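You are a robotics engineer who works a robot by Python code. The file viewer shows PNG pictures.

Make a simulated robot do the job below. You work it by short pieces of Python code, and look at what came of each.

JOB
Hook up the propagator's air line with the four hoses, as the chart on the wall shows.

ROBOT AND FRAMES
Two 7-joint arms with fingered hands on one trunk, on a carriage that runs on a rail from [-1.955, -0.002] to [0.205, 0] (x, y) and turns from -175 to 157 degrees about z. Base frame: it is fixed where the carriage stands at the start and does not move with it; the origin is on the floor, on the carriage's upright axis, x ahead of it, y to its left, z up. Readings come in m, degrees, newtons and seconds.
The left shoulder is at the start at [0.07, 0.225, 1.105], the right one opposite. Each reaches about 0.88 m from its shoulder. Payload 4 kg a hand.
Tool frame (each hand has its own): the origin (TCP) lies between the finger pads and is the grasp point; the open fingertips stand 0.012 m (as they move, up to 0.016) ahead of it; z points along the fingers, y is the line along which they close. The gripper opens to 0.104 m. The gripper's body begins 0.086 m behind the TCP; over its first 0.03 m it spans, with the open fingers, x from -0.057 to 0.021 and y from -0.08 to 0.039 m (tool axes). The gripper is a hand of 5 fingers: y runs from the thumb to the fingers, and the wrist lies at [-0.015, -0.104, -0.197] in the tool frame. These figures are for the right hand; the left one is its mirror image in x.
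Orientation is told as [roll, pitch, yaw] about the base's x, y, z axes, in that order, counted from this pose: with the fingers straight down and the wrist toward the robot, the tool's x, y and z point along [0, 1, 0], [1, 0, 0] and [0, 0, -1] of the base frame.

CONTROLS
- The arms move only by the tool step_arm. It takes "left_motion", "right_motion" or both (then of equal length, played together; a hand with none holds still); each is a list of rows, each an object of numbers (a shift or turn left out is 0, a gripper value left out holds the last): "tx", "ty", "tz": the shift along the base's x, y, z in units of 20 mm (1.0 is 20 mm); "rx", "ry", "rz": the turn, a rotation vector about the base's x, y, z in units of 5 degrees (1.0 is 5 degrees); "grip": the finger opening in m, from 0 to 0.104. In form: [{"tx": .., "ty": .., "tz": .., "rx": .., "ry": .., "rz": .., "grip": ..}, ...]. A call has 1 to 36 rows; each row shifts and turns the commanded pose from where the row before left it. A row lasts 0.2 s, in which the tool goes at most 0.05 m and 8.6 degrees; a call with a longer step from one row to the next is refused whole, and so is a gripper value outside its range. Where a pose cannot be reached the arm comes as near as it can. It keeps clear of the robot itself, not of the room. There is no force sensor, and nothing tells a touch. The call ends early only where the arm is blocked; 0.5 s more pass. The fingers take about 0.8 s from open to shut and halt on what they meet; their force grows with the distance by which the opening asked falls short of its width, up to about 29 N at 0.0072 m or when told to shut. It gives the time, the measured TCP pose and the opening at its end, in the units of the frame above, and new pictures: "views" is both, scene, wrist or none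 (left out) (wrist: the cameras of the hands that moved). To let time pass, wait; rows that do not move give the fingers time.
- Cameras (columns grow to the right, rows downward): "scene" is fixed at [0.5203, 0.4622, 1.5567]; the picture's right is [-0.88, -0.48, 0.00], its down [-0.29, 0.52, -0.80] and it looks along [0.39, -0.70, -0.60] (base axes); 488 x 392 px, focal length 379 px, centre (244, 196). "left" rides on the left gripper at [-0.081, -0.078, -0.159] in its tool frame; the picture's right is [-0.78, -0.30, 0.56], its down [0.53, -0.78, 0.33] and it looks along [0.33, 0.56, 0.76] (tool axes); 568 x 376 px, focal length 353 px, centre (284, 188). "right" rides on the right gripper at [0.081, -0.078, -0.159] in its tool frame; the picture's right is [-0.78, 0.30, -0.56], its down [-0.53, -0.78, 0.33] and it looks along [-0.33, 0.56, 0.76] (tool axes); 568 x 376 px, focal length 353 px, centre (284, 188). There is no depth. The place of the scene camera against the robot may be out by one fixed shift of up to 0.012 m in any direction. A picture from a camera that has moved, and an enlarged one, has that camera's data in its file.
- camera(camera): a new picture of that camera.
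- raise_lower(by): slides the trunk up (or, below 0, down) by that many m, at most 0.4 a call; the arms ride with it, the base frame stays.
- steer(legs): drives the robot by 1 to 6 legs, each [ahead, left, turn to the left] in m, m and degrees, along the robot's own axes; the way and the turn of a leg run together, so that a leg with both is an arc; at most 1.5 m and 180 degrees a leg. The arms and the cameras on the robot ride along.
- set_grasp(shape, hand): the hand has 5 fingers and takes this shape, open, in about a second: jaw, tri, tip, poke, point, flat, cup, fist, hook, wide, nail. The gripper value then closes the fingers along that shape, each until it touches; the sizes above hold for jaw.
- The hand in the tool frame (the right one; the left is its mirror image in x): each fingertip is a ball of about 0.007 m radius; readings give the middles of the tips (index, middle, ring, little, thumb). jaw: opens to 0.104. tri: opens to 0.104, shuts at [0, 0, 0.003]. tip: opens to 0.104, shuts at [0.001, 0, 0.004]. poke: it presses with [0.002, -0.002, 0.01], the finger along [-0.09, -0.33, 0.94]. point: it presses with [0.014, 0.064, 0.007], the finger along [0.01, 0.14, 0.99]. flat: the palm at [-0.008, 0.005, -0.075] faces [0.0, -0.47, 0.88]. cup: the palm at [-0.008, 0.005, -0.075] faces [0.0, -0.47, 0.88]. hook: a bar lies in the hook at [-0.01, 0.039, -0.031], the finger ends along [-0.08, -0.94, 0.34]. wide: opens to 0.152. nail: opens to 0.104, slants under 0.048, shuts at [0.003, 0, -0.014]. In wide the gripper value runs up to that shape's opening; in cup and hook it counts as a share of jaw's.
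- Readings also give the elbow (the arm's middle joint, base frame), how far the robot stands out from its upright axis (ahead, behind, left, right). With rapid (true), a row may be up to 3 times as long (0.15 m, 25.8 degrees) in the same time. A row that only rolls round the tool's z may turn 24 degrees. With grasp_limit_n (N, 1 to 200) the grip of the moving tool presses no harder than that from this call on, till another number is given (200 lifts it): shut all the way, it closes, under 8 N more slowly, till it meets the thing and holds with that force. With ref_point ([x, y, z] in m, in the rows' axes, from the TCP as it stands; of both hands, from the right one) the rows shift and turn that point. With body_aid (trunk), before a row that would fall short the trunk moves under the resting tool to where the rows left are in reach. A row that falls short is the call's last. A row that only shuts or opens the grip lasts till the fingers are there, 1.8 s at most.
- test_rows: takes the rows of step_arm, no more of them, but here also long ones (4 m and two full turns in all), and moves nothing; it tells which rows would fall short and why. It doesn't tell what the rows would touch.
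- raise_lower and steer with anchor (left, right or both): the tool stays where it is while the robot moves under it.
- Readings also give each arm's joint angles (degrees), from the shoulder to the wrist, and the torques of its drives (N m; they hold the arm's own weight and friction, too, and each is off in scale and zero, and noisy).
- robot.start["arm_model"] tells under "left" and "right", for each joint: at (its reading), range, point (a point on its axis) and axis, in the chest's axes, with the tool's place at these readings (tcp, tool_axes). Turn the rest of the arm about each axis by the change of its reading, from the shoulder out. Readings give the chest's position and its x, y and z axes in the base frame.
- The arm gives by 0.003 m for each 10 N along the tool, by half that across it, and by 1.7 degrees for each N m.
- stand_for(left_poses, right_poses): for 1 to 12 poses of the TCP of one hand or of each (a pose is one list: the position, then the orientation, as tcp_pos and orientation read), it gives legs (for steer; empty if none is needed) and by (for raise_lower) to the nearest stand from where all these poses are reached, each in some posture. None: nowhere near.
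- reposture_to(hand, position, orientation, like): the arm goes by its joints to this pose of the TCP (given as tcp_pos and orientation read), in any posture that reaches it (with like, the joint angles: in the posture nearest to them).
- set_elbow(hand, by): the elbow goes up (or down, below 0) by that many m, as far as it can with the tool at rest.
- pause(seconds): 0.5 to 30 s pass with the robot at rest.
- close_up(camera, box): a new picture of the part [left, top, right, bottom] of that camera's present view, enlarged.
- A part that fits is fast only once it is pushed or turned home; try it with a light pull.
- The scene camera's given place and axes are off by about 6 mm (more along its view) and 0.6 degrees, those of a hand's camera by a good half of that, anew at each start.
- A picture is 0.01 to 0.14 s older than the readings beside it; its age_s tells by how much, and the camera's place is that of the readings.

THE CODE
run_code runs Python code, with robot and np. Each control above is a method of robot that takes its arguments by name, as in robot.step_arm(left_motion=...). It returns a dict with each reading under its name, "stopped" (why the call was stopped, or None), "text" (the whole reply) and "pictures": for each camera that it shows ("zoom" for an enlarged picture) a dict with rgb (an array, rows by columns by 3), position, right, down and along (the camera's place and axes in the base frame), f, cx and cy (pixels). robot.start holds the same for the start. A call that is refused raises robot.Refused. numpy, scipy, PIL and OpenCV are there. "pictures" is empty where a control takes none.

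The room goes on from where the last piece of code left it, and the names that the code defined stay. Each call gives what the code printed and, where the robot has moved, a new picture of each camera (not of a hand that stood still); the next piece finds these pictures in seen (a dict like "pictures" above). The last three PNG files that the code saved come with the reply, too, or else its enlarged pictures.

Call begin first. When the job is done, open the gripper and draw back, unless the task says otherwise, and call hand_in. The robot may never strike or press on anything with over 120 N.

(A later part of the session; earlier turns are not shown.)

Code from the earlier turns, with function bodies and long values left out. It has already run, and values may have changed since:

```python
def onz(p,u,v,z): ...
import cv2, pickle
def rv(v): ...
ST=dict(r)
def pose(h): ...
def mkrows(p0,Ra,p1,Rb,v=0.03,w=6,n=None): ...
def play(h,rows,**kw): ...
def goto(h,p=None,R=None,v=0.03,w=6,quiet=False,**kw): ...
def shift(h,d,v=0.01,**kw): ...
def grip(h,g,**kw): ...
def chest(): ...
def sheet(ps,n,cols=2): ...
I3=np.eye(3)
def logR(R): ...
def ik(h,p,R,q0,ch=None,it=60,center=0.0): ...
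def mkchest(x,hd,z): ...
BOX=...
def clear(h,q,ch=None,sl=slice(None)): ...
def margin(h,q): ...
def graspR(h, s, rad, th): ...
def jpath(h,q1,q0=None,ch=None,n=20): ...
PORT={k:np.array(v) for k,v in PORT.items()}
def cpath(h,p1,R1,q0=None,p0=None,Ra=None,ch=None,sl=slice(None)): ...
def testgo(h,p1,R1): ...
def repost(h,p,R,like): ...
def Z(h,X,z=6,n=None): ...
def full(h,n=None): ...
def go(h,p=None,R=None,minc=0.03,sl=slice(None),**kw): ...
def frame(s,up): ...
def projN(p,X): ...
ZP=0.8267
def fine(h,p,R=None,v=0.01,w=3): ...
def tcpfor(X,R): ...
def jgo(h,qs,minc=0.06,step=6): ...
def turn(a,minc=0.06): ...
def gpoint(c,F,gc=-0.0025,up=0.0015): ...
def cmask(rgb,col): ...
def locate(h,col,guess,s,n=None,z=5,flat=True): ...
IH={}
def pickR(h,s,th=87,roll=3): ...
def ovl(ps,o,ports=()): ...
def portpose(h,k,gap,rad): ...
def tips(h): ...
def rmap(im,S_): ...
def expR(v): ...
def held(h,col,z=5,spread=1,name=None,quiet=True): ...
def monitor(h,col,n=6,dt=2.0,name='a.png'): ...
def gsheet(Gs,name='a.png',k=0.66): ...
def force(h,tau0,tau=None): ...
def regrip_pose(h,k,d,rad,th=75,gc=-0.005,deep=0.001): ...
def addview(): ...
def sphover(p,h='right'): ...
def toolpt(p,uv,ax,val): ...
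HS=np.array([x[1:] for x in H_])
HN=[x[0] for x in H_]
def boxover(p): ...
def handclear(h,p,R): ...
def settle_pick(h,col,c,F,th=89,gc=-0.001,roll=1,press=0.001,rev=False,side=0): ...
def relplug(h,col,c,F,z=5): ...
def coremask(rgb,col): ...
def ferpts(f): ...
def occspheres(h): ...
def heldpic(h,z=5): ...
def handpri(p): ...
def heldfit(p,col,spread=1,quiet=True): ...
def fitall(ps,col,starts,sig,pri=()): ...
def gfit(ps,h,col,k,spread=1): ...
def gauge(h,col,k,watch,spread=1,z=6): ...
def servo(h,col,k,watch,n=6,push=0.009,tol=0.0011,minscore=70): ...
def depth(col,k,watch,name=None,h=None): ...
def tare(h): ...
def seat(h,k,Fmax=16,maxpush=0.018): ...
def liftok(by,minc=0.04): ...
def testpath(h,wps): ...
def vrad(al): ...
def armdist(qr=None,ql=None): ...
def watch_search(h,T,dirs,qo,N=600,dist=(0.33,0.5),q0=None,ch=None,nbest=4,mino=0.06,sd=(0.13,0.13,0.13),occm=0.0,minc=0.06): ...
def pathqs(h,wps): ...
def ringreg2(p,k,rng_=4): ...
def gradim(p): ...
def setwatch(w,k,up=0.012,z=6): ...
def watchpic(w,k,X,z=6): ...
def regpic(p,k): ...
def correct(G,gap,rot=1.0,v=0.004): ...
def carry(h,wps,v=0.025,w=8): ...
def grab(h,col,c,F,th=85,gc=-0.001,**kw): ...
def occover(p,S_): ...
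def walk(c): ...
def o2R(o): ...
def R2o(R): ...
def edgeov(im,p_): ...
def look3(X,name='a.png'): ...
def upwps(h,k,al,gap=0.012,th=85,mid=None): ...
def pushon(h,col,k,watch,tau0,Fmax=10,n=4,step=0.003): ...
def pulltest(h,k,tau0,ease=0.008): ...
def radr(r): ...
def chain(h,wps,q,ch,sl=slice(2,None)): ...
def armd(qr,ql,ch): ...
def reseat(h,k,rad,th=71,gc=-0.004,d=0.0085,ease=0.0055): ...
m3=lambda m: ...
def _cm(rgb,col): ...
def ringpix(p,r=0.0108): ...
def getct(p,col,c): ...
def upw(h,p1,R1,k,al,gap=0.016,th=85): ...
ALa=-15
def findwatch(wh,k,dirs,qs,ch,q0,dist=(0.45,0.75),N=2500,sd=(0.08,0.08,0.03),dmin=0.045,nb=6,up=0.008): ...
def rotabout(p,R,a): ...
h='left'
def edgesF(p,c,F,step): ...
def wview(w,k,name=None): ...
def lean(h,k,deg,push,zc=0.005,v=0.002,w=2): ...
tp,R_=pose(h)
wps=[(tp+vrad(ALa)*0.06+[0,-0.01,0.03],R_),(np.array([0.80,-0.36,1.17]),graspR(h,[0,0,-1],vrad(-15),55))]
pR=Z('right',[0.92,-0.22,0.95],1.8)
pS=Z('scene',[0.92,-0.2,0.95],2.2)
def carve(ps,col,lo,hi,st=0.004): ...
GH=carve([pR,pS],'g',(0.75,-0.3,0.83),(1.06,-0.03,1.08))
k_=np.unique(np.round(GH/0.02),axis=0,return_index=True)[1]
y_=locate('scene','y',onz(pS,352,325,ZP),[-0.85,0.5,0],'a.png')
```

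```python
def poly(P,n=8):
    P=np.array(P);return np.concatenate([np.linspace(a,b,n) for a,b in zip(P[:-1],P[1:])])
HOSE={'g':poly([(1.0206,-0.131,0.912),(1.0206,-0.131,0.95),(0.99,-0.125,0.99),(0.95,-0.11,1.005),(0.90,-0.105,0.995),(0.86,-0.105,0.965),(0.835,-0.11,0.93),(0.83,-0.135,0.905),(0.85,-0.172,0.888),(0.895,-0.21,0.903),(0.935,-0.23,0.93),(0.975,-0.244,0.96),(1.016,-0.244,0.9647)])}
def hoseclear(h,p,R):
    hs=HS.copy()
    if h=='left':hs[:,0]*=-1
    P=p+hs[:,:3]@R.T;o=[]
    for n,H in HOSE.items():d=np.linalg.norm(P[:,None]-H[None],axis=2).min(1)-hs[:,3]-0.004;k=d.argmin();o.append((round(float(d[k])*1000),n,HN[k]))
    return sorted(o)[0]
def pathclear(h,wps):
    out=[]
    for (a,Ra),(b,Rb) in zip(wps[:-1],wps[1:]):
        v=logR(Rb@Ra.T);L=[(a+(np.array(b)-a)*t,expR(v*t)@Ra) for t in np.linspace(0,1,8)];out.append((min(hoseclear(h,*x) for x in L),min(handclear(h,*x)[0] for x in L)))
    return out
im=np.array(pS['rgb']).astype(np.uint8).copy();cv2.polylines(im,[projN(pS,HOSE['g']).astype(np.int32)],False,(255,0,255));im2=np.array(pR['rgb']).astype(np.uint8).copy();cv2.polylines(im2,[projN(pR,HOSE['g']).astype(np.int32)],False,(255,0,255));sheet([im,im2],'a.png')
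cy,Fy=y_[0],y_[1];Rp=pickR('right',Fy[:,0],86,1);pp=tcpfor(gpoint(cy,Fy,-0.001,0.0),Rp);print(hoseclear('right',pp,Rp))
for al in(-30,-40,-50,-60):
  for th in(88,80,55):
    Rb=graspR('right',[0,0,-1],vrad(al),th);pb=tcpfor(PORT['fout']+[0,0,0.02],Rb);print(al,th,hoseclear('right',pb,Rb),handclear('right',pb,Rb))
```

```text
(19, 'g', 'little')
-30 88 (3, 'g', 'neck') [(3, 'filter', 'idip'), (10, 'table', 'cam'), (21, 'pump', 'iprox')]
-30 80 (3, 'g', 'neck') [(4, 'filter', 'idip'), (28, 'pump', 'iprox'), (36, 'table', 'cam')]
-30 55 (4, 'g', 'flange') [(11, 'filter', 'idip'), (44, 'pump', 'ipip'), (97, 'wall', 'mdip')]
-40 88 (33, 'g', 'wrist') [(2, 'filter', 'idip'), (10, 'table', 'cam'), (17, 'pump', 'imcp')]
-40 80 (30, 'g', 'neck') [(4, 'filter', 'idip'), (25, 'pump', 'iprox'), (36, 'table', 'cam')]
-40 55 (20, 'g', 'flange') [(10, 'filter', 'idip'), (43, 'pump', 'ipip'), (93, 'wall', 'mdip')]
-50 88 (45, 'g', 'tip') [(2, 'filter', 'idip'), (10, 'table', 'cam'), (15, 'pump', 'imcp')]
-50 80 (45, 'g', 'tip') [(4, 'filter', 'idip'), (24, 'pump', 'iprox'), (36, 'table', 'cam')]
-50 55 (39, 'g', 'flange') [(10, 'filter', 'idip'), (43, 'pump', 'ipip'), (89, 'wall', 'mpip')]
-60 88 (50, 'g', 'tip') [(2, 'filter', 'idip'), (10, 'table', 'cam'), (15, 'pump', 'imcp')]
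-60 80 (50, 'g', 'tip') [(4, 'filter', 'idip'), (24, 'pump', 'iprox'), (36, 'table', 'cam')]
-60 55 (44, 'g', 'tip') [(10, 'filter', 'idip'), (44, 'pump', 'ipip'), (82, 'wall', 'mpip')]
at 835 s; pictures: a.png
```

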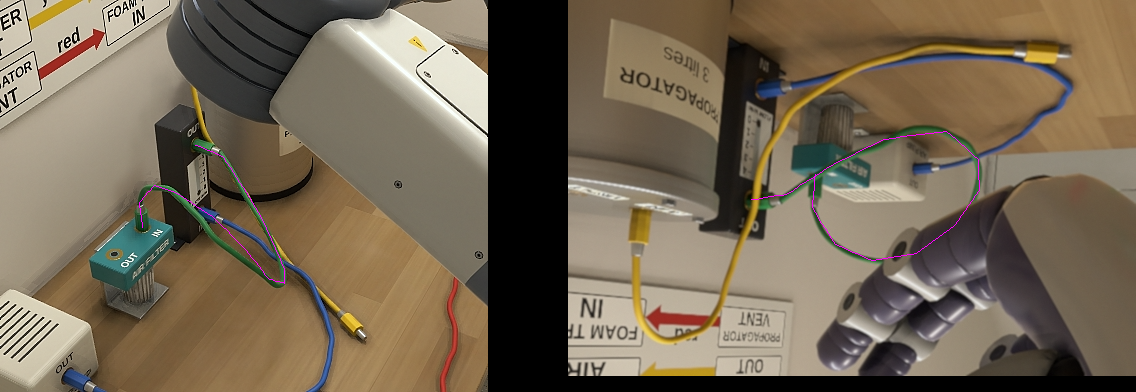

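```python
ALf=-39;Rb=graspR('right',[0,0,-1],vrad(ALf),84);pb=PORT['fout']+[0,0,0.047];R3=graspR('right',[0,0,-1],vrad(-25),70);a_=logR(R3@Rp.T)
wF=[(pp+[-0.015,-0.025,0.08],expR(a_*0.1)@Rp),(np.array([0.72,-0.19,1.05]),expR(a_*0.55)@Rp),(np.array([0.79,-0.02,1.09]),R3),(np.array([0.95,-0.02,1.04]),Rb),(pb+[-0.01,0.01,0.02],Rb),(pb,Rb)]
print(pathclear('right',[(pp,Rp)]+wF))
for hd in(0,12):
    ch=mkchest(0.2,hd,1.206);qs=chain('right',[(pp,Rp)]+wF,[78,46,-102,90,94,-29,-35],ch)
    rs=findwatch('left','fout',[[-0.1,0.98,0.14],[-0.25,0.95,0.14]],qs,ch,[54.7,16.9,-41.2,54.2,-57.3,76.8,-55.8],dist=(0.33,0.6),N=2000,sd=(0.08,0.05,0.03),dmin=0.04)
```

```text
[((19, 'g', 'little'), (8, 'table', 'mdip')), ((65, 'g', 'mpip'), (89, 'table', 'idip')), ((136, 'g', 'idip'), (222, 'table', 'idip')), ((72, 'g', 'tip'), (128, 'pump', 'idip')), ((30, 'g', 'tip'), (51, 'filter', 'idip')), ((28, 'g', 'tip'), (30, 'filter', 'idip'))]
  start [ 69.  49. -90.  86. 103. -42. -37.] 0.0 57
    [ 74.2  58.5 -86.3 100.3  94.  -45.7 -28. ] 0.0 44 (0.04, 'table', 'tip')
    [ 83.7  64.8 -80.9 131.5  53.4 -57.2  -0.1] 0.0 13 (0.121, 'table', 'tip')
    [ 81.9  26.5 -88.1 119.9   9.3 -80.4   7.4] 0.0 12 (0.227, 'table', 'cam')
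    [ 74.4  10.2 -90.2  77.4 -11.6 -69.4   8.5] 0.0 30 (0.131, 'pump', 'ipip')
    [ 69.4   9.3 -89.1  59.8 -19.6 -53.8  15.2] 0.0 32 (0.058, 'filter', 'tip')
    [ 67.3   8.2 -87.7  54.8 -23.3 -50.2  17.4] 0.0 31 (0.037, 'filter', 'ipip')
{'ik': 1523, 'arm/scene': 22, 'clear': 55}
0.93 0.098 [ 57.  31. -54.  57. -71.  74. -54.] [0.8745 0.1147 0.9215] [  81.   70. -172.] [-0.24  0.96  0.14] 0.38 (0.056, 'table', 'ipip')
0.95 0.082 [ 51.  29. -45.  57. -69.  64. -69.] [0.9002 0.1059 0.9367] [ 144.   78. -108.] [-0.23  0.96  0.14] 0.38 (0.062, 'table', 'mprox')
1.0 0.076 [ 47.  31. -39.  62. -62.  63. -67.] [0.8899 0.119  0.975 ] [ 149.   67. -101.] [-0.27  0.95  0.14] 0.41 (0.09, 'table', 'imcp')
1.0 0.053 [ 53.  30. -43.  59. -56.  74. -48.] [0.874  0.1034 1.0063] [ 117.   52. -135.] [-0.28  0.95  0.15] 0.39 (0.124, 'table', 'imcp')
1.02 0.061 [ 62.  22. -54.  43. -62.  82. -44.] [0.8847 0.0732 0.94  ] [  90.   50. -160.] [-0.24  0.97  0.08] 0.35 (0.076, 'table', 'ipip')
1.04 0.073 [ 53.  28. -44.  55. -67.  62. -59.] [0.9239 0.1103 0.962 ] [ 129.   69. -116.] [-0.22  0.97  0.15] 0.39 (0.063, 'pump', 'idip')
  start [ 66.  68. -91.  96. 105. -36. -36.] 0.0 48
    [ 71.1  78.1 -86.1 109.3  94.8 -41.  -27. ] 0.0 35 (0.04, 'table', 'tip')
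    [ 78.9  85.1 -76.3 139.8  53.8 -55.8   1.5] 0.0 4 (0.121, 'table', 'tip')
    [ 77.9  41.5 -84.2 129.7   7.8 -87.    7.3] 0.0 3 (0.227, 'table', 'cam')
    [ 71.5  27.7 -86.5  90.6 -12.7 -76.6   7.6] 0.0 20 (0.131, 'pump', 'ipip')
    [ 66.4  28.4 -85.4  75.7 -19.3 -61.8  14.1] 0.0 43 (0.058, 'filter', 'tip')
    [ 64.2  27.8 -84.1  71.6 -22.2 -58.5  16. ] 0.0 51 (0.037, 'filter', 'ipip')
{'ik': 1699, 'arm/scene': 11, 'clear': 35}
1.04 0.053 [ 58.  12. -44.  45. -61.  65. -60.] [0.913  0.1261 1.0175] [ 135.   57. -106.] [-0.26  0.95  0.17] 0.41 (0.105, 'pump', 'ipip')
1.06 0.105 [ 63.  14. -50.  37. -58.  87. -72.] [0.8455 0.1475 0.9915] [ 131.   63. -129.] [-0.26  0.95  0.15] 0.42 (0.114, 'table', 'iprox')
1.09 0.093 [ 58.  16. -44.  45. -60.  65. -55.] [0.915  0.1683 1.0067] [ 126.   54. -110.] [-0.27  0.96  0.13] 0.45 (0.114, 'pump', 'idip')
1.09 0.055 [ 71.   2. -59.  23. -64.  83. -47.] [0.8882 0.0855 0.9589] [  87.   50. -157.] [-0.27  0.95  0.14] 0.37 (0.096, 'table', 'ipip')
1.1 0.08 [ 60.  16. -42.  43. -49.  80. -51.] [0.877  0.1601 1.0575] [ 127.   41. -121.] [-0.29  0.95  0.15] 0.44 (0.169, 'table', 'imcp')
1.11 0.085 [ 61.  14. -41.  38. -49.  81. -57.] [0.8878 0.167  1.0607] [ 132.   42. -117.] [-0.26  0.95  0.16] 0.44 (0.165, 'pump', 'ipip')
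at 835 s; pictures: none, as the robot has not moved
```

```python
ch0=mkchest(0.2,0,1.206);qsF=chain('right',[(pp,Rp)]+wF,[78,46,-102,90,94,-29,-35],ch0)
qR,e=ik('right',np.array([0.72,-0.26,1.05]),Rp,qsF[3],ch0,center=0.1);print(np.round(qR),e,margin('right',qR))
q0_=np.array(ST['right_joint angles']);print(jpath('right',qR),[armdist(qr=q0_+(qR-q0_)*t) for t in np.linspace(0,1,9)])
BOX['hoses']=([0.93,-0.40,0.8],[1.05,-0.1,1.14])
cp,cR=chest();print([clear('right',qR,(cp,rv([0,0,t])@cR)) for t in np.linspace(0,44,5)]);print([clear('left',ST['left_joint angles'],(cp,rv([0,0,t])@cR)) for t in np.linspace(0,44,5)])
```

```text
start [ 69.  49. -90.  86. 103. -42. -37.] 0.0 57
    [ 74.2  58.5 -86.3 100.3  94.  -45.7 -28. ] 0.0 44 (0.04, 'table', 'tip')
    [ 83.7  64.8 -80.9 131.5  53.4 -57.2  -0.1] 0.0 13 (0.121, 'table', 'tip')
    [ 81.9  26.5 -88.1 119.9   9.3 -80.4   7.4] 0.0 12 (0.227, 'table', 'cam')
    [ 74.4  10.2 -90.2  77.4 -11.6 -69.4   8.5] 0.0 30 (0.131, 'pump', 'ipip')
    [ 69.4   9.3 -89.1  59.8 -19.6 -53.8  15.2] 0.0 32 (0.058, 'filter', 'tip')
    [ 67.3   8.2 -87.7  54.8 -23.3 -50.2  17.4] 0.0 31 (0.037, 'filter', 'ipip')
[ 83.  67. -75. 101. 111. -67. -30.] 2.0320018944334998e-16 42.89861616877201
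((0.126, 'wall2', 'tip'), array([ 0.3972, -0.8027,  1.0496]), array([ 0.7221, -0.5473,  1.2784])) [0.169, 0.193, 0.244, 0.301, 0.31, 0.31, 0.31, 0.31, 0.31]
[(0.276, 'wall2', 'wrist'), (0.243, 'table', 'mdip'), (0.228, 'table', 'mdip'), (0.2, 'hoses', 'lmcp'), (0.141, 'hoses', 'lmcp')]
[(0.128, 'hoses', 'tip'), (0.075, 'hoses', 'mdip'), (0.044, 'hoses', 'idip'), (0.092, 'hoses', 'ipip'), (0.213, 'hoses', 'ipip')]
at 835 s; pictures: none, as the robot has not moved
```

```python
jgo('right',[qR],minc=0.06)
shift('left',[-0.04,0.01,0.03],0.02)
turn(43.8,minc=0.05)
print(ST['right_tcp_pos'],ST['right_joint angles'],ST['left_tcp_pos'],ST['left_joint angles'])
rs=findwatch('left','fout',[[-0.15,0.98,0.15]],qsF,chest(),[51,29,-45,57,-69,64,-69],dist=(0.35,0.5),N=1500,sd=(0.08,0.05,0.025),dmin=0.07)
q0_=np.array(ST['left_joint angles'])
for r in rs[:4]:print(jpath('left',r[2][1]),min(armdist(ql=q0_+(r[2][1]-q0_)*t) for t in np.linspace(0,1,9)))
```

```text
right jgo [0.3977, -0.5486, 1.0493] [4.0, -1.2, 18.6] [126.7, 61.8, -131.6, 100.8, -46.8, 50.1, 137.9]
sweep (0.089, 'hoses', 'idip', 'left', np.float64(27.87272727272727))
[0.196, -0.0007, 0.5] [0.1989, -0.0011, 1.2045]
[0.7245, -0.2535, 1.0498] [126.7, 61.7, -131.6, 100.6, -46.7, 50.4, 137.8] [0.8463, 0.144, 1.1972] [130.1, 37.4, -119.8, 108.6, 55.5, -45.4, 12.4]
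{'ik': 1182, 'clear': 59, 'arm/scene': 7}
1.01 0.099 [ 57.  25. -45.  42. -66.  67. -79.] [0.9357 0.1447 0.9502] [163.  77. -87.] [-0.15  0.98  0.16] 0.42 (0.055, 'pump', 'idip')
1.05 0.08 [ 61.  26. -52.  45. -65.  77. -60.] [0.8957 0.1224 0.945 ] [ 100.   68. -153.] [-0.19  0.97  0.14] 0.39 (0.076, 'table', 'ipip')
1.05 0.077 [ 55.  23. -39.  41. -58.  68. -79.] [0.9403 0.1353 0.9823] [157.  64. -91.] [-0.16  0.98  0.13] 0.41 (0.061, 'pump', 'ipip')
1.06 0.133 [ 58.  28. -47.  43. -70.  65. -74.] [0.9458 0.1796 0.9379] [146.  82. -98.] [-0.15  0.98  0.15] 0.45 (0.075, 'pump', 'idip')
1.07 0.072 [ 54.  29. -45.  54. -63.  67. -64.] [0.9103 0.1259 0.9715] [ 133.   69. -115.] [-0.21  0.96  0.16] 0.41 (0.08, 'pump', 'idip')
1.07 0.083 [ 58.  24. -46.  43. -63.  69. -63.] [0.9327 0.1248 0.9563] [ 121.   66. -124.] [-0.17  0.98  0.11] 0.4 (0.055, 'pump', 'idip')
((0.055, 'pump', 'idip'), array([0.8461, 0.0277, 0.9502]), array([0.9828, 0.1447, 1.3356])) 0.291
((0.076, 'table', 'ipip'), array([0.8461, 0.0105, 0.945 ]), array([0.9496, 0.1425, 1.3143])) 0.281
((0.061, 'pump', 'ipip'), array([0.8461, 0.0203, 0.9823]), array([0.9838, 0.1425, 1.3467])) 0.287
((0.075, 'pump', 'idip'), array([0.8461, 0.0425, 0.9379]), array([0.9917, 0.1796, 1.331 ])) 0.295
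at 846 s; pictures: scene, right, left
```

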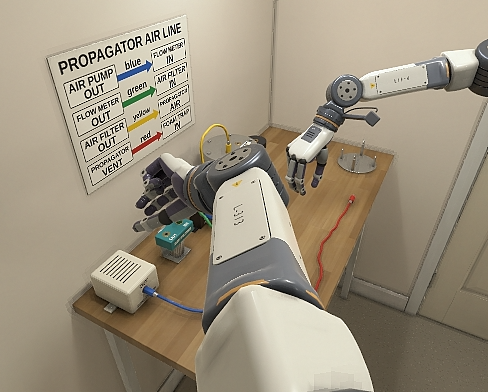

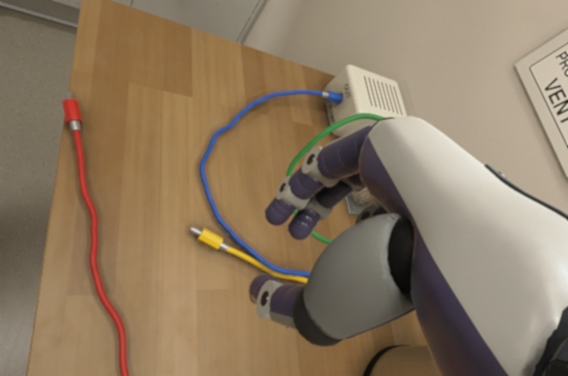

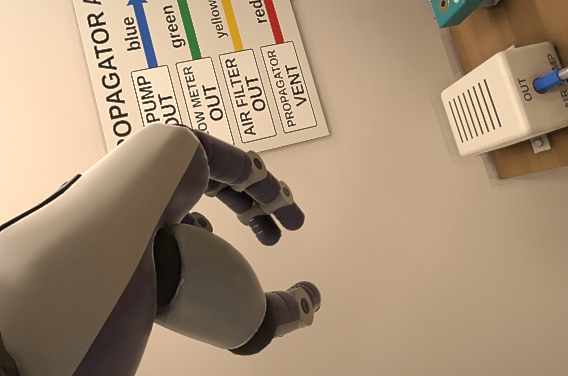

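```python
wW=rs[1][2];qW=wW[1];q0_=np.array(ST['left_joint angles'])
qm=q0_+(qW-q0_)*0.6
jgo('left',[qm],minc=0.06);print(np.round(qm),clear('left',ST['left_joint angles']))
print(cpath('left',wW[2],wW[3]),jpath('left',qW),testgo('left',wW[2],wW[3]))
```

```text
left jgo [0.9464, 0.0189, 1.2714] [123.6, 33.5, -107.9] [90.3, 31.2, -82.6, 70.9, -11.6, 27.8, -34.4]
[ 88.  31. -79.  71. -17.  28. -31.] (0.132, 'hoses', 'ipip')
(array([ 72.6,  30.5, -86.1,  46. , -34.9,  68.2, -67.9]), np.float64(0.0), 44, (0.076, 'table', 'ipip')) ((0.075, 'table', 'ipip'), array([0.8972, 0.0197, 0.944 ]), array([0.949 , 0.1234, 1.2702])) (True, 'every row is in reach\nleft fingertips at the last pose, as now bent (base frame): [[0.898, 0.117, 0.922], [0.882, 0.112, 0.929], [0.859, 0.17, 0.957], [0.847, 0.173, 0.962], [0.905, 0.123, 0.965]]')
at 850 s; pictures: scene, left
```

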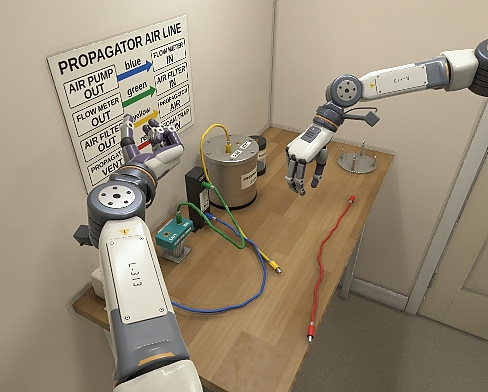

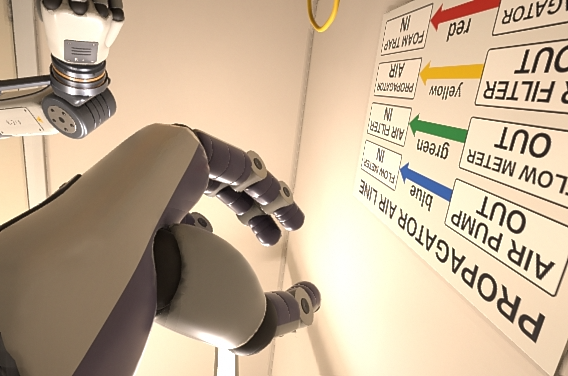

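```python
jgo('left',[qW],minc=0.06);fine('left',wW[2],wW[3])
r_=setwatch('left','fout')
pf=np.array([0.63,-0.36,1.10]);go('right',pf,Rp,v=0.03)
qf,e=ik('right',pf,Rp,qR,center=0.1);print(np.round(qf),e,jpath('right',qf))
repost('right',pf,Rp,qf)
sheet([r_,full('left')],'a.png')
```

```text
left jgo [0.8954, 0.1242, 0.9429] [100.0, 67.5, -153.1] [73.9, 30.1, -90.5, 44.9, -30.5, 67.5, -70.0]
left fine err mm [ 1.5 -1.6  0.7] deg [-0.  -0.   0.2]
watch left fout (array([0.82, 0.51]), 0.37, 1, 0) 0.29
right at [ 0.6306 -0.3578  1.0989] [4.1, -1.2, 62.5] err mm [ 0.6  2.2 -1.1] deg 0.29 q [136.1, 87.5, -122.0, 107.6, -56.2, 75.9, 139.6]
[ 84.  88. -68. 108. 122. -78. -39.] 2.5589376332604516e-16 ((0.126, 'hoses', 'idip'), array([ 0.63 , -0.434,  1.1  ]), array([ 0.8232, -0.279 ,  1.3183]))
right repost [0.6305, -0.3575, 1.0996] [3.8, -1.2, 62.4] [87.7, 87.8, -71.9, 107.8, 122.0, -77.7, -39.1]
at 860 s; pictures: scene, right, left, a.png
```

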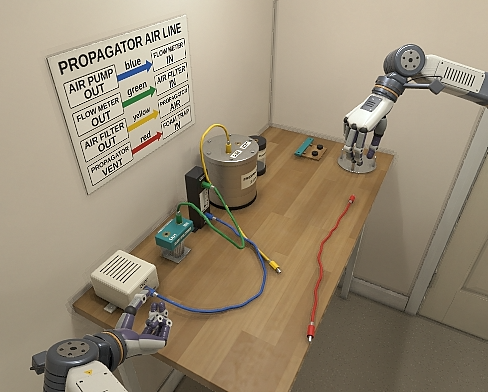

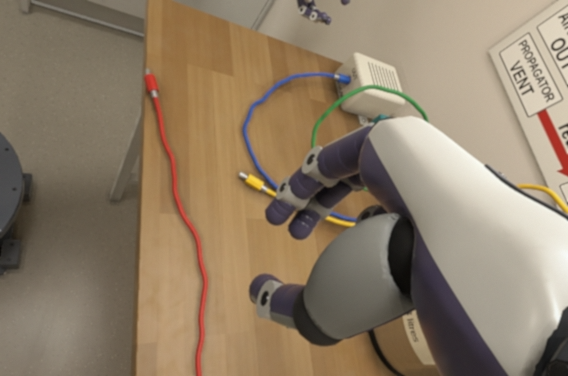

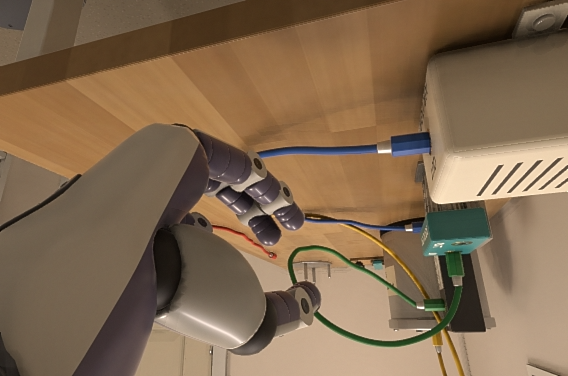

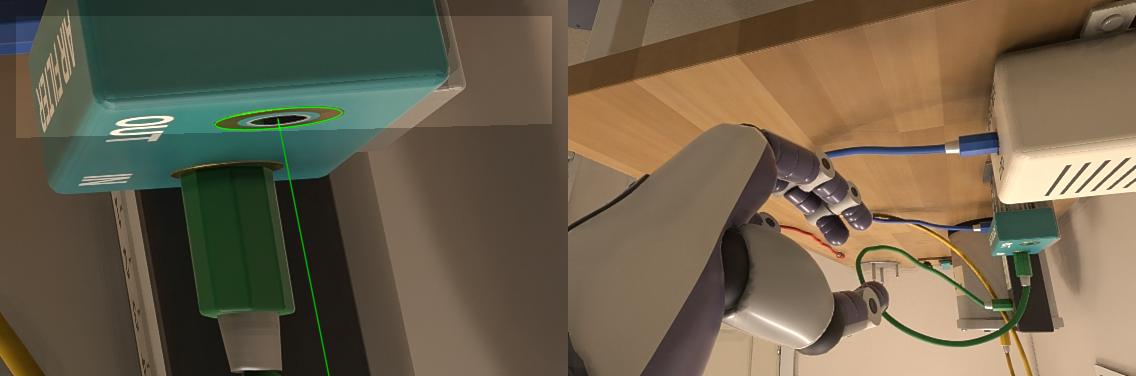

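```python
h='right';BOX.pop('hoses',None)
grip(h,0.025,grasp_limit_n=200)
wps=[(pp+[-0.03,-0.02,0.13],Rp),(pp+[-0.005,0,0.055],Rp)];print(pathclear(h,[pose(h)]+wps));carry(h,wps,v=0.025)
y_=locate(h,'y',cy,Fy[:,0],flat=False);cy,Fy=y_[0],y_[1]
pz=Z(h,cy,2.5);m=cmask(pz['rgb'],'b');vv,uu=np.nonzero(cv2.erode(m,np.ones((5,5),np.uint8)));B_=np.array([onz(pz,u,v,0.8235) for u,v in zip(uu[::15],vv[::15])])
Rp=pickR(h,Fy[:,0],86,1);T_=(B_-cy)@Rp;sel=np.abs(T_[:,0])<0.02;print('blue in tool y',[(x,round(T_[np.abs(T_[:,0]-x/1000)<0.004,1].min()*1000,1)) for x in(-16,-8,0,8) if (np.abs(T_[:,0]-x/1000)<0.004).any()])
sheet([y_[2],pz],'a.png')
```

```text
opening 0.025 [[0.0084, 0.0175, 0.0043], [-0.0084, 0.018, 0.0042], [-0.0251, -0.0071, -0.0559], [-0.0363, -0.0085, -0.0615], [-0.0002, -0.0181, 0.0019]]
[((97, 'g', 'mdip'), (138, 'table', 'mdip')), ((33, 'g', 'mpip'), (63, 'table', 'mdip'))]
  [0.7366, -0.2055, 0.9622] [ 78.  61. -82. 101. 103. -55. -27.] (0.224, 'prop', 'flange') (0.0227, [[8.5, 20.1, 3.8], [-8.7, 20.2, 3.6], [0.1, -19.9, 3.4]])
  [0.7632, -0.185, 0.8856] [ 71.  54. -85.  92. 101. -48. -30.] (0.169, 'table', 'flange') (0.0227, [[8.4, 18.7, 4.6], [-8.7, 20.2, 3.6], [0.1, -19.9, 3.4]])
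right y c [ 0.7676 -0.182   0.8267] s [-0.8871  0.4615 -0.002 ] roll 0.7 (0.96, 0.002) rel tcp [  4.1   2.8 -58.2]
blue in tool y [(-16, np.float64(20.1)), (-8, np.float64(23.0)), (0, np.float64(25.8)), (8, np.float64(30.6))]
at 866 s; pictures: scene, right, a.png
```

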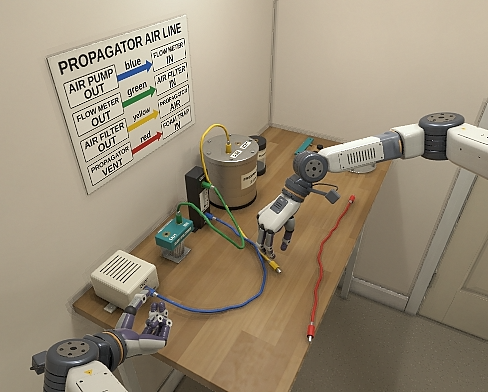

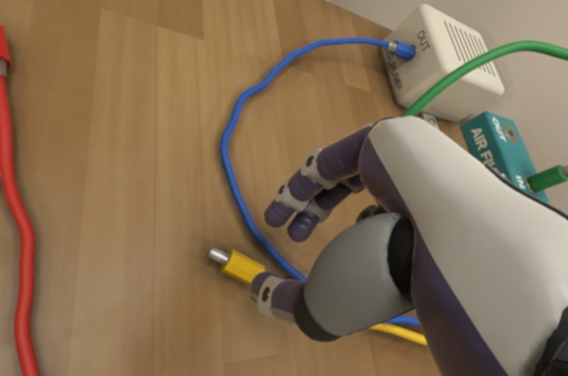

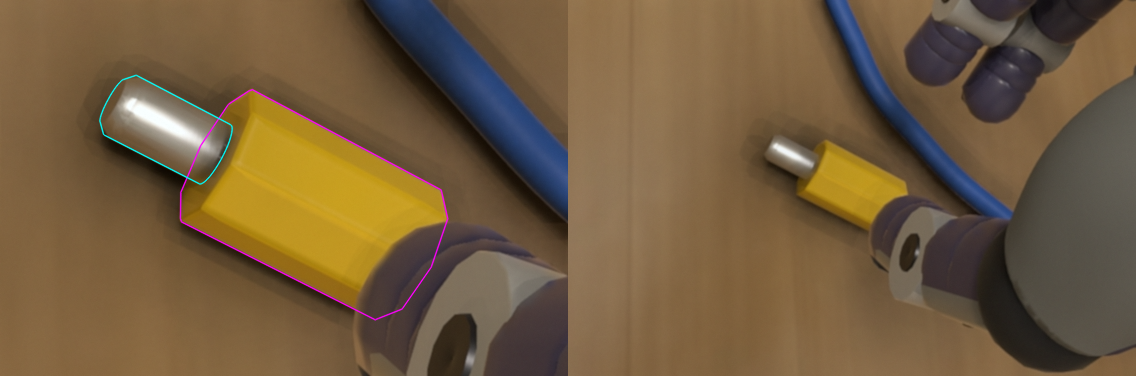

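```python
def grab2(h,col,c,F,th=85,gc=-0.001,side=0.0):
    Rg=pickR(h,F[:,0],th,1);go(h,tcpfor(gpoint(c,F,gc,0.02),Rg),Rg,v=0.012,w=4,minc=0.005)
    o=settle_pick(h,col,c,F,th=th,gc=gc,side=side)
    if side:shift(h,-Rg[:,1]*side,0.002)
    grip(h,0.0,grasp_limit_n=15);shift(h,[0,0,0.014],0.005)
    sx=1 if h=='right' else -1;IH[h]=(np.array([0.0005*sx,0,0.0055]),frame([sx,0,0.07],[0,0,-1]));return held(h,col)
cy[2]=ZP;pp=tcpfor(gpoint(cy,Fy,-0.001,0.0),Rp)
ok,_=testpath(h,[(pp,Rp)]+wF);print([armdist(qr=q) for q in pathqs(h,[(pp,Rp)]+wF)[::5]]);assert ok
ps0,o0=grab2(h,'y',cy,Fy,th=85,side=-0.003)
ims=ovl(ps0,o0)
assert o0[3][0]>60 and abs(IH[h][0][2]-0.005)<0.004
for w_ in wF[:4]:
    carry(h,[w_],v=0.03,w=8);ims.append(Z('scene',[0.9,-0.18,1.0],1.7))
ps1,o1=held(h,'y')
sheet(ims+ovl(ps1,o1),'a.png',3)
```

```text
reach True 
    [ 64.5  49.7 -83.4  86.3  99.6 -44.7 -35.9] 0.0 55 (0.014, 'table', 'tip')
    [ 69.5  59.6 -80.1 101.   91.7 -48.  -27.4] 0.0 43 (0.04, 'table', 'tip')
    [ 79.   65.6 -75.5 132.   53.4 -59.   -1.2] 0.0 12 (0.121, 'table', 'tip')
    [ 79.3  27.4 -85.4 120.5   8.3 -81.2   5.1] 0.0 12 (0.227, 'table', 'cam')
    [ 73.1  11.4 -88.1  78.3 -12.7 -69.6   6.8] 0.0 29 (0.131, 'pump', 'ipip')
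    [ 68.5  10.6 -87.1  61.  -20.2 -54.1  13.7] 0.0 34 (0.058, 'filter', 'tip')
    [ 66.5   9.6 -85.9  56.1 -23.7 -50.5  15.9] 0.0 33 (0.037, 'filter', 'ipip')
[0.27, 0.271, 0.28, 0.297, 0.308, 0.285, 0.197, 0.128, 0.087, 0.106, 0.121, 0.121]
right at [ 0.7676 -0.1825  0.8493] [5.2, -1.3, 62.5] err mm [-1.2  0.1 -0.9] deg 0.36 q [67.1, 50.9, -84.2, 87.6, 102.2, -46.0, -35.5]
 plug [ 0.7675 -0.1823  0.8274] [-0.882  0.471 -0.017] [185.5] err [ 1.1  3.3 18.6] deg [0.4 0.  0.6]
 plug [ 0.7659 -0.1823  0.8273] [-0.882  0.47  -0.019] [223.2] err [ 0.7 -1.1  4.8] deg [0. 0. 0.]
 plug [ 0.7674 -0.1823  0.8276] [-0.881  0.473 -0.025] [208.9] err [ 0.3 -0.1  4.2] deg [0. 0. 0.]
opening 0.0055 [[0.009, 0.0082, 0.0057], [-0.007, 0.0096, 0.0039], [-0.0243, -0.0062, -0.0637], [-0.0362, -0.007, -0.0686], [0.0001, -0.0136, 0.0029]]
  c [ 0.7 -1.3  5.7] s [ 0.994 -0.067  0.089] tip [26.5 -3.1  8. ] [ 0. -0.] [133.3]
  [0.7519, -0.2084, 0.9108] [ 73.  60. -84. 101.  94. -46. -28.] (0.195, 'table', 'flange') (0.0056, [[9.0, 8.2, 5.7], [-7.0, 9.6, 3.9], [0.1, -13.6, 2.9]])
  [0.7181, -0.19, 1.0502] [ 87.  66. -83. 132.  54. -58.   1.] (0.303, 'table', 'cam') (0.0048, [[9.4, 8.4, 4.7], [-7.0, 9.6, 3.9], [0.1, -13.6, 2.9]])
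  [0.7918, -0.0199, 1.0893] [ 86.  28. -92. 120.  11. -80.  10.] (0.228, 'table', 'cam') (0.0048, [[9.4, 8.4, 4.7], [-7.0, 9.6, 3.9], [0.1, -13.6, 2.9]])
  [0.9511, -0.0203, 1.0398] [ 79.  11. -98.  78.  -8. -71.  14.] (0.13, 'table', 'cam') (0.0048, [[9.4, 8.4, 4.7], [-7.0, 9.6, 3.9], [0.1, -13.6, 2.9]])
  c [ 0.8 -1.3  6. ] s [ 0.996 -0.052  0.077] tip [26.7 -2.7  8. ] [ 0. -0.] [127.3]
at 878 s; pictures: scene, right, a.png
```

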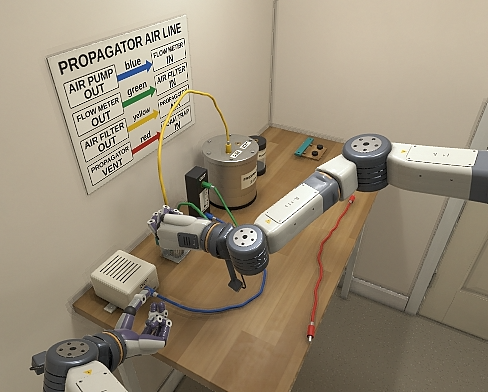

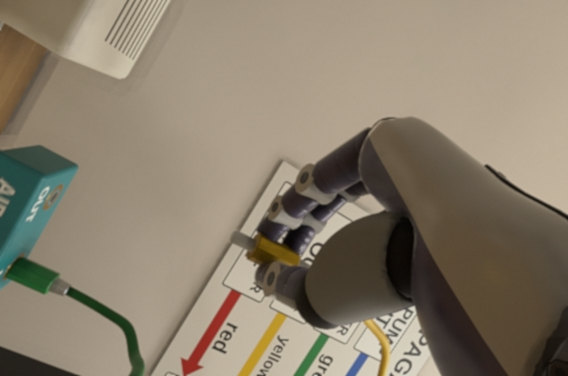

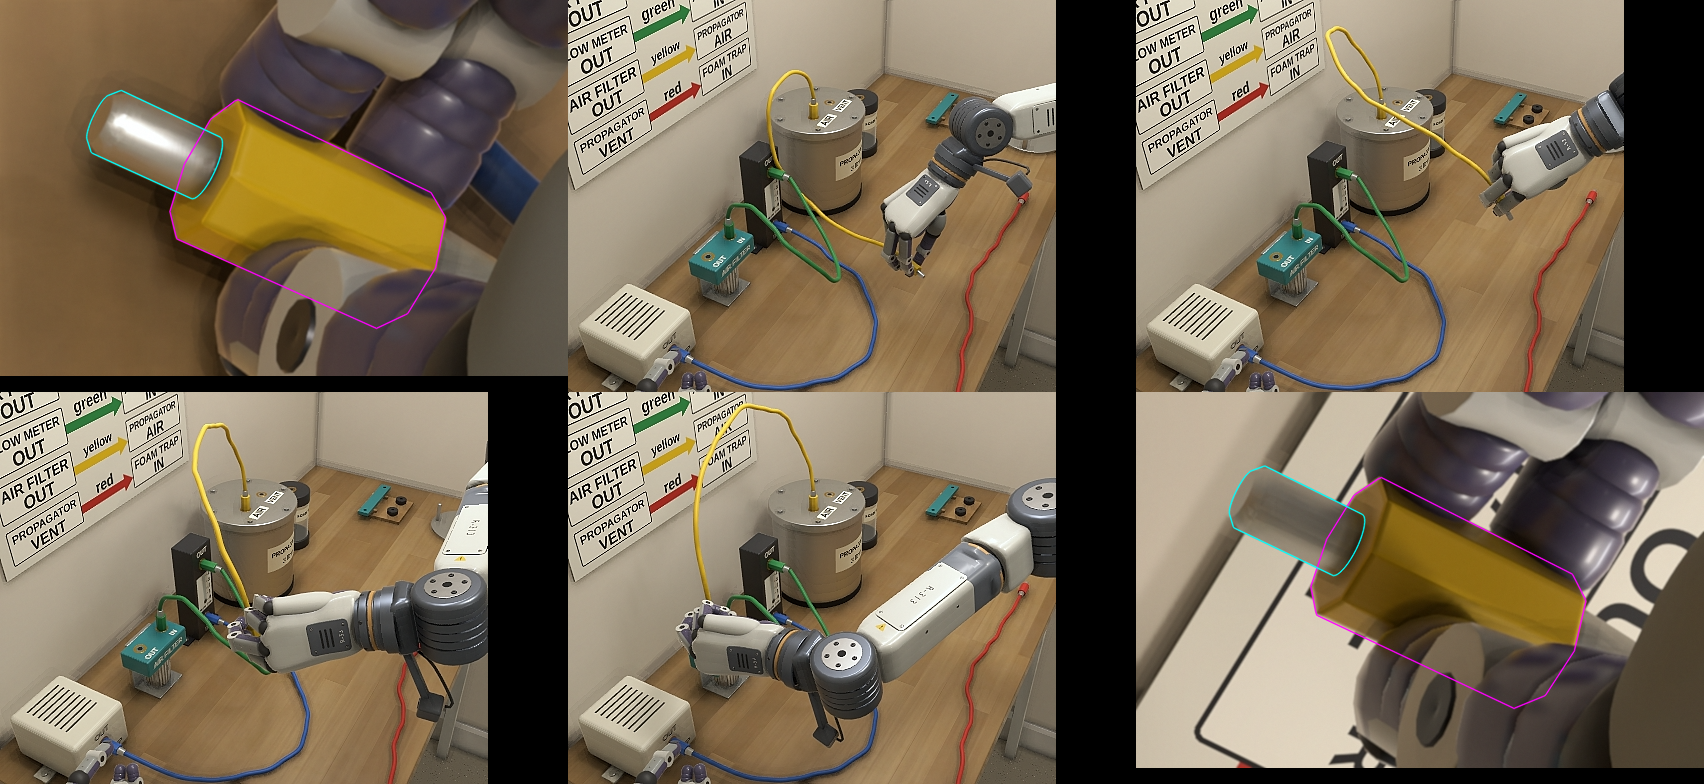

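```python
pt,Rt=portpose(h,'fout',0.016,vrad(ALf));print(handclear(h,pt,Rt),hoseclear(h,pt,Rt));assert handclear(h,pt,Rt)[0][0]>8
goto(h,pt+[-0.008,0.008,0.02],Rt,v=0.025,quiet=True);goto(h,pt,Rt,v=0.012)
G=gauge(h,'y','fout',['left']);Gs=[G]
if np.linalg.norm(G['ang'])<8 and G['o'][3][-1]>80 and G['o'][3][0]>15 and np.linalg.norm(G['lat'])<0.008:
    correct(G,0.004,0.8,v=0.006);tau0=tare(h);Gs.append(gauge(h,'y','fout',['left']))
print(handclear(h,*pose(h)),tips(h));gsheet(Gs,k=1)
```

```text
[(27, 'filter', 'idip'), (37, 'table', 'cam'), (43, 'pump', 'iprox')] (32, 'g', 'flange')
right at [ 1.0169 -0.0732  0.9542] [-85.3, -2.9, 50.9] err mm [ 0.2 -1.  -0.7] deg 0.3 q [72.2, 8.6, -101.0, 55.7, -20.3, -55.0, 29.5]
  c [ 1.2 -1.2  6.1] s [ 0.996 -0.086  0.015] tip [27.1 -3.5  6.5] [ 0. -0.] [122.1]
t 881.6 gap 15.2 lat [-1.77  0.21  0.  ] turn [-0.5 -2.8  0. ] shifts [-0.  -0.   0.4  0.3] [34.3, 117.5] reg [([0.1, 0.0], 0.92)] in hand [ 1.3 -1.6  5.2] [ 1.   -0.07  0.04] 0.6
  c [ 0.9 -1.3  6. ] s [ 0.997 -0.075  0.036] tip [26.8 -3.3  6.9] [ 0. -0.] [101.2]
t 882.3 gap 3.7 lat [-0.17 -0.97  0.  ] turn [ 0.5  0.7 -0. ] shifts [-0.   0.  -0.5 -0.6] [26.8, 98.5] reg [([0.2, -0.0], 0.89)] in hand [ 1.4 -1.4  5.8] [ 1.   -0.07  0.06] 0.6
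[(14, 'filter', 'idip'), (16, 'table', 'cam'), (30, 'pump', 'iprox')] (0.0048, [[9.4, 8.4, 4.7], [-7.0, 9.6, 3.9], [0.1, -13.6, 2.9]])
at 883 s; pictures: scene, right, a.png
```

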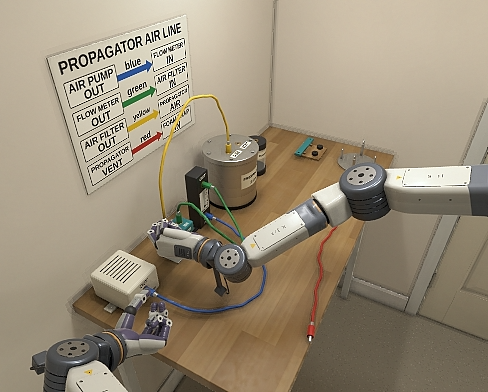

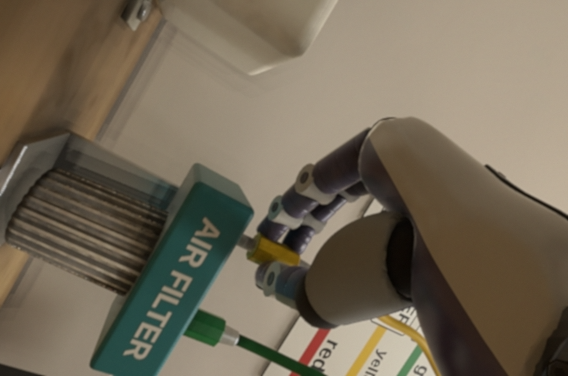

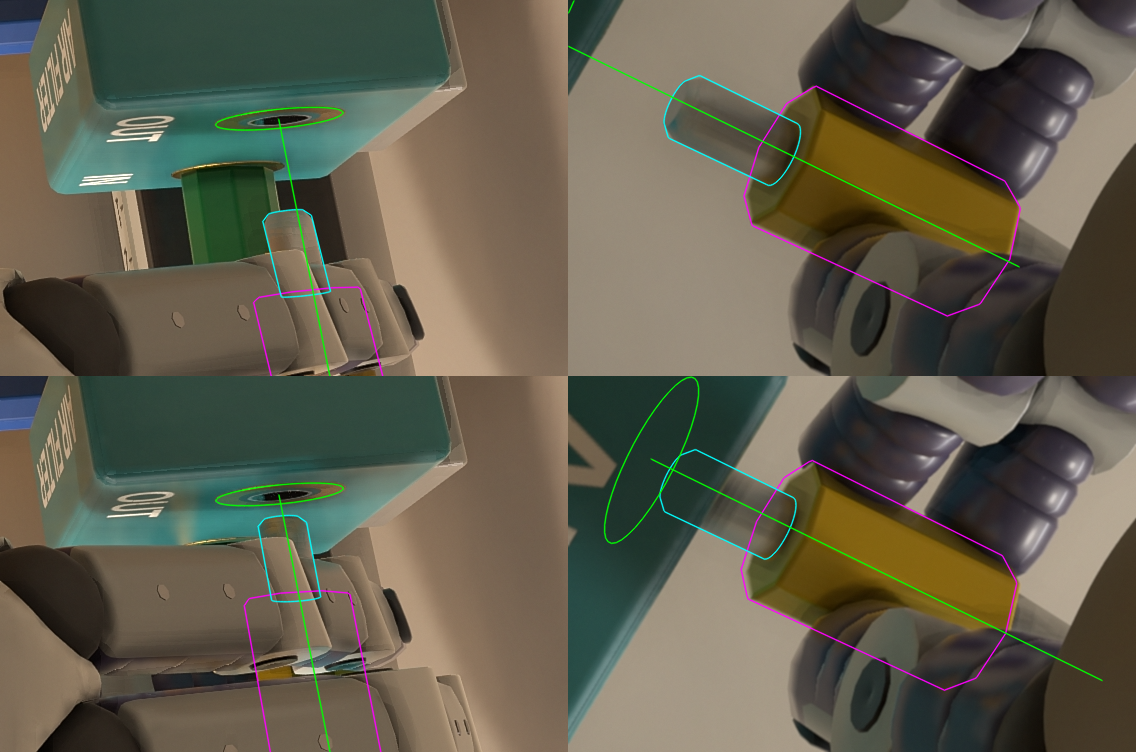

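```python
G=Gs[-1];play(h,mkrows(np.zeros(3),I3,-G['lat']*0.8+[0,0,-0.001],I3,0.003,1.5))
lean(h,'fout',1.5,0.007,v=0.003);Fo=force(h,tau0);print(np.round(Fo,1));ims=[wview('left','fout'),heldpic(h)]
if -Fo[2]<5:
    lean(h,'fout',6,0.004);print(np.round(force(h,tau0),1));ims+=[wview('left','fout'),heldpic(h)]
sheet(ims,'a.png')
```

```text
theta 86.4 (0.0048, [[9.4, 8.4, 4.7], [-7.0, 9.6, 3.9], [0.1, -13.6, 2.9]]) (9, 'filter', 'idip')
[ 0.8 -1.1 -2.8]
theta 80.4 (0.0048, [[9.4, 8.4, 4.7], [-8.5, 9.8, 2.5], [0.1, -13.6, 2.9]]) (8, 'filter', 'idip')
[-2.4  0.2 -3.6]
at 886 s; pictures: scene, right, a.png
```

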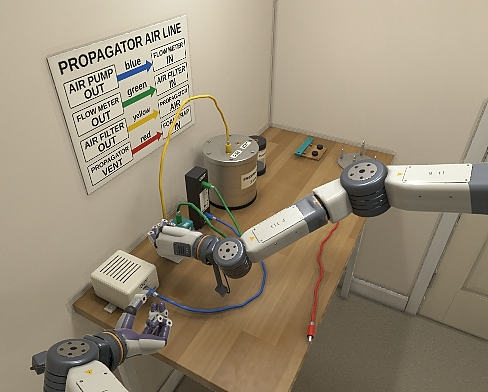

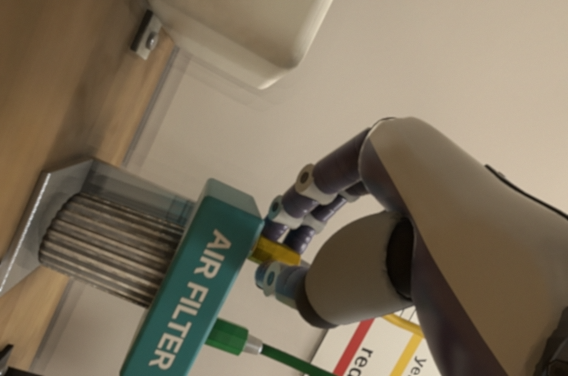

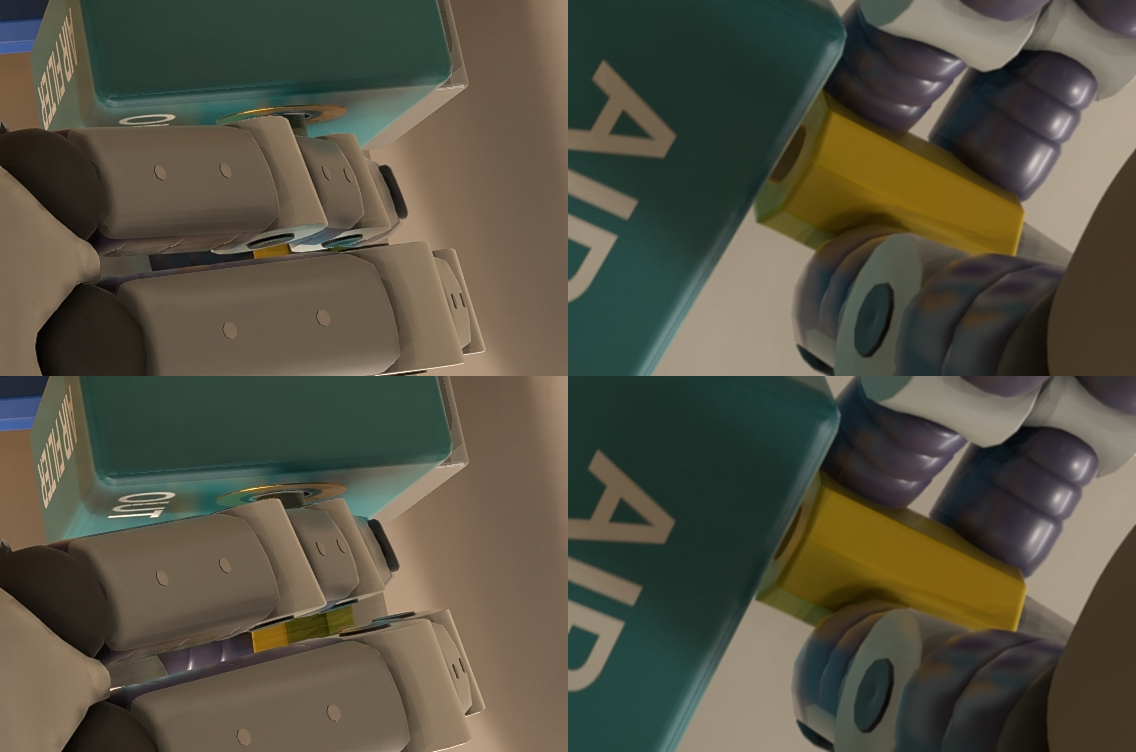

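```python
ims=[]
for i in range(3):
    lean(h,'fout',3 if i<2 else 0,0.003);Fo=force(h,tau0);print(np.round(Fo,1))
    if -Fo[2]>8:break
ims=[wview('left','fout'),heldpic(h)];G=gauge(h,'y','fout',['left']);sheet(ims+ovl(G['ps'],G['o'],['fout']),'a.png')
```

```text
theta 77.7 (0.0057, [[9.4, 8.4, 4.7], [-8.5, 9.8, 2.5], [-1.0, -12.4, 3.1]]) (8, 'filter', 'idip')
[-3.6  0.3 -6.3]
theta 74.9 (0.0057, [[9.4, 8.4, 4.7], [-8.5, 9.8, 2.5], [-1.0, -12.4, 3.1]]) (5, 'filter', 'idip')
[ -1.6   1.6 -10. ]
  c [-1. -1.  6.] s [ 0.989 -0.142  0.033] tip [24.7 -4.6  6.8] [-0.  0.] [65.3]
t 887.4 gap -8.6 lat [-0.83  1.19  0.  ] turn [-2.6 -2.5  0. ] shifts [ 0.  -0.   0.   0.1] [9.8, 76.4] reg [([0.8, -0.8], 0.82)] in hand [ 0.  -1.8  4.5] [ 0.98 -0.07  0.2 ] 0.7
at 887 s; pictures: scene, right, a.png
```

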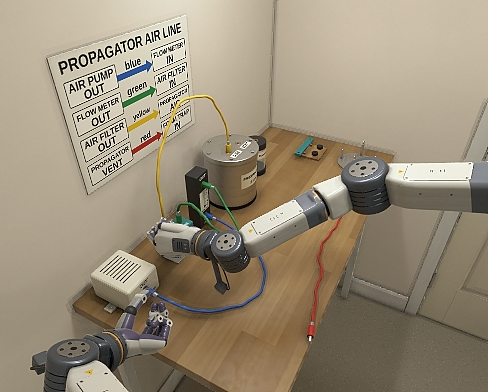

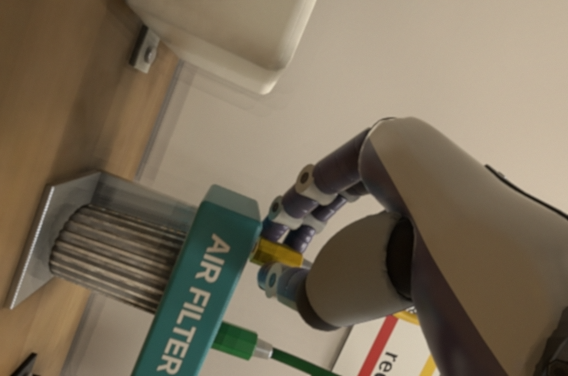

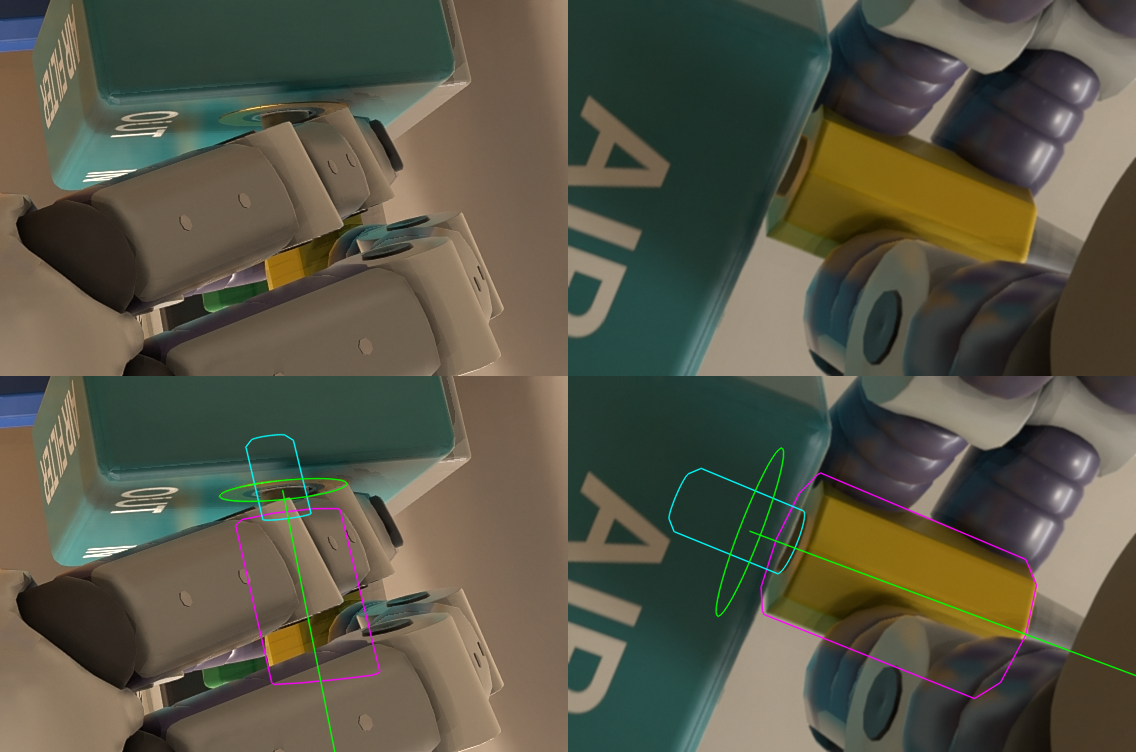

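```python
reseat(h,'fout',vrad(ALf),th=66,gc=-0.004,ease=0.006)
depth('y','fout',['left','right'],'a.png',h=h);print(hoseclear(h,*pose(h)))
```

```text
opening 0.0253 [[0.0091, 0.0205, 0.0043], [-0.0078, 0.0201, 0.0038], [-0.025, -0.0061, -0.059], [-0.0366, -0.0083, -0.0648], [0.0003, -0.0215, 0.0032]]
[(9, 'filter', 'idip'), (39, 'pump', 'ipip'), (84, 'table', 'cam')] [(4, 'filter', 'idip'), (34, 'pump', 'ipip'), (79, 'table', 'cam')]
right fine err mm [-0.7 -0.2 -0.4] deg [0.2 0.2 0.4]
fout depth mm 8.1 tilt [-1.7  0.2  0. ] [40.9, 71.4] [7.9, 8.1, 10.0] [([0.2, -0.1], 0.87), (0.05, 0.0)]
(19, 'g', 'flange')
at 891 s; pictures: scene, right, a.png
```

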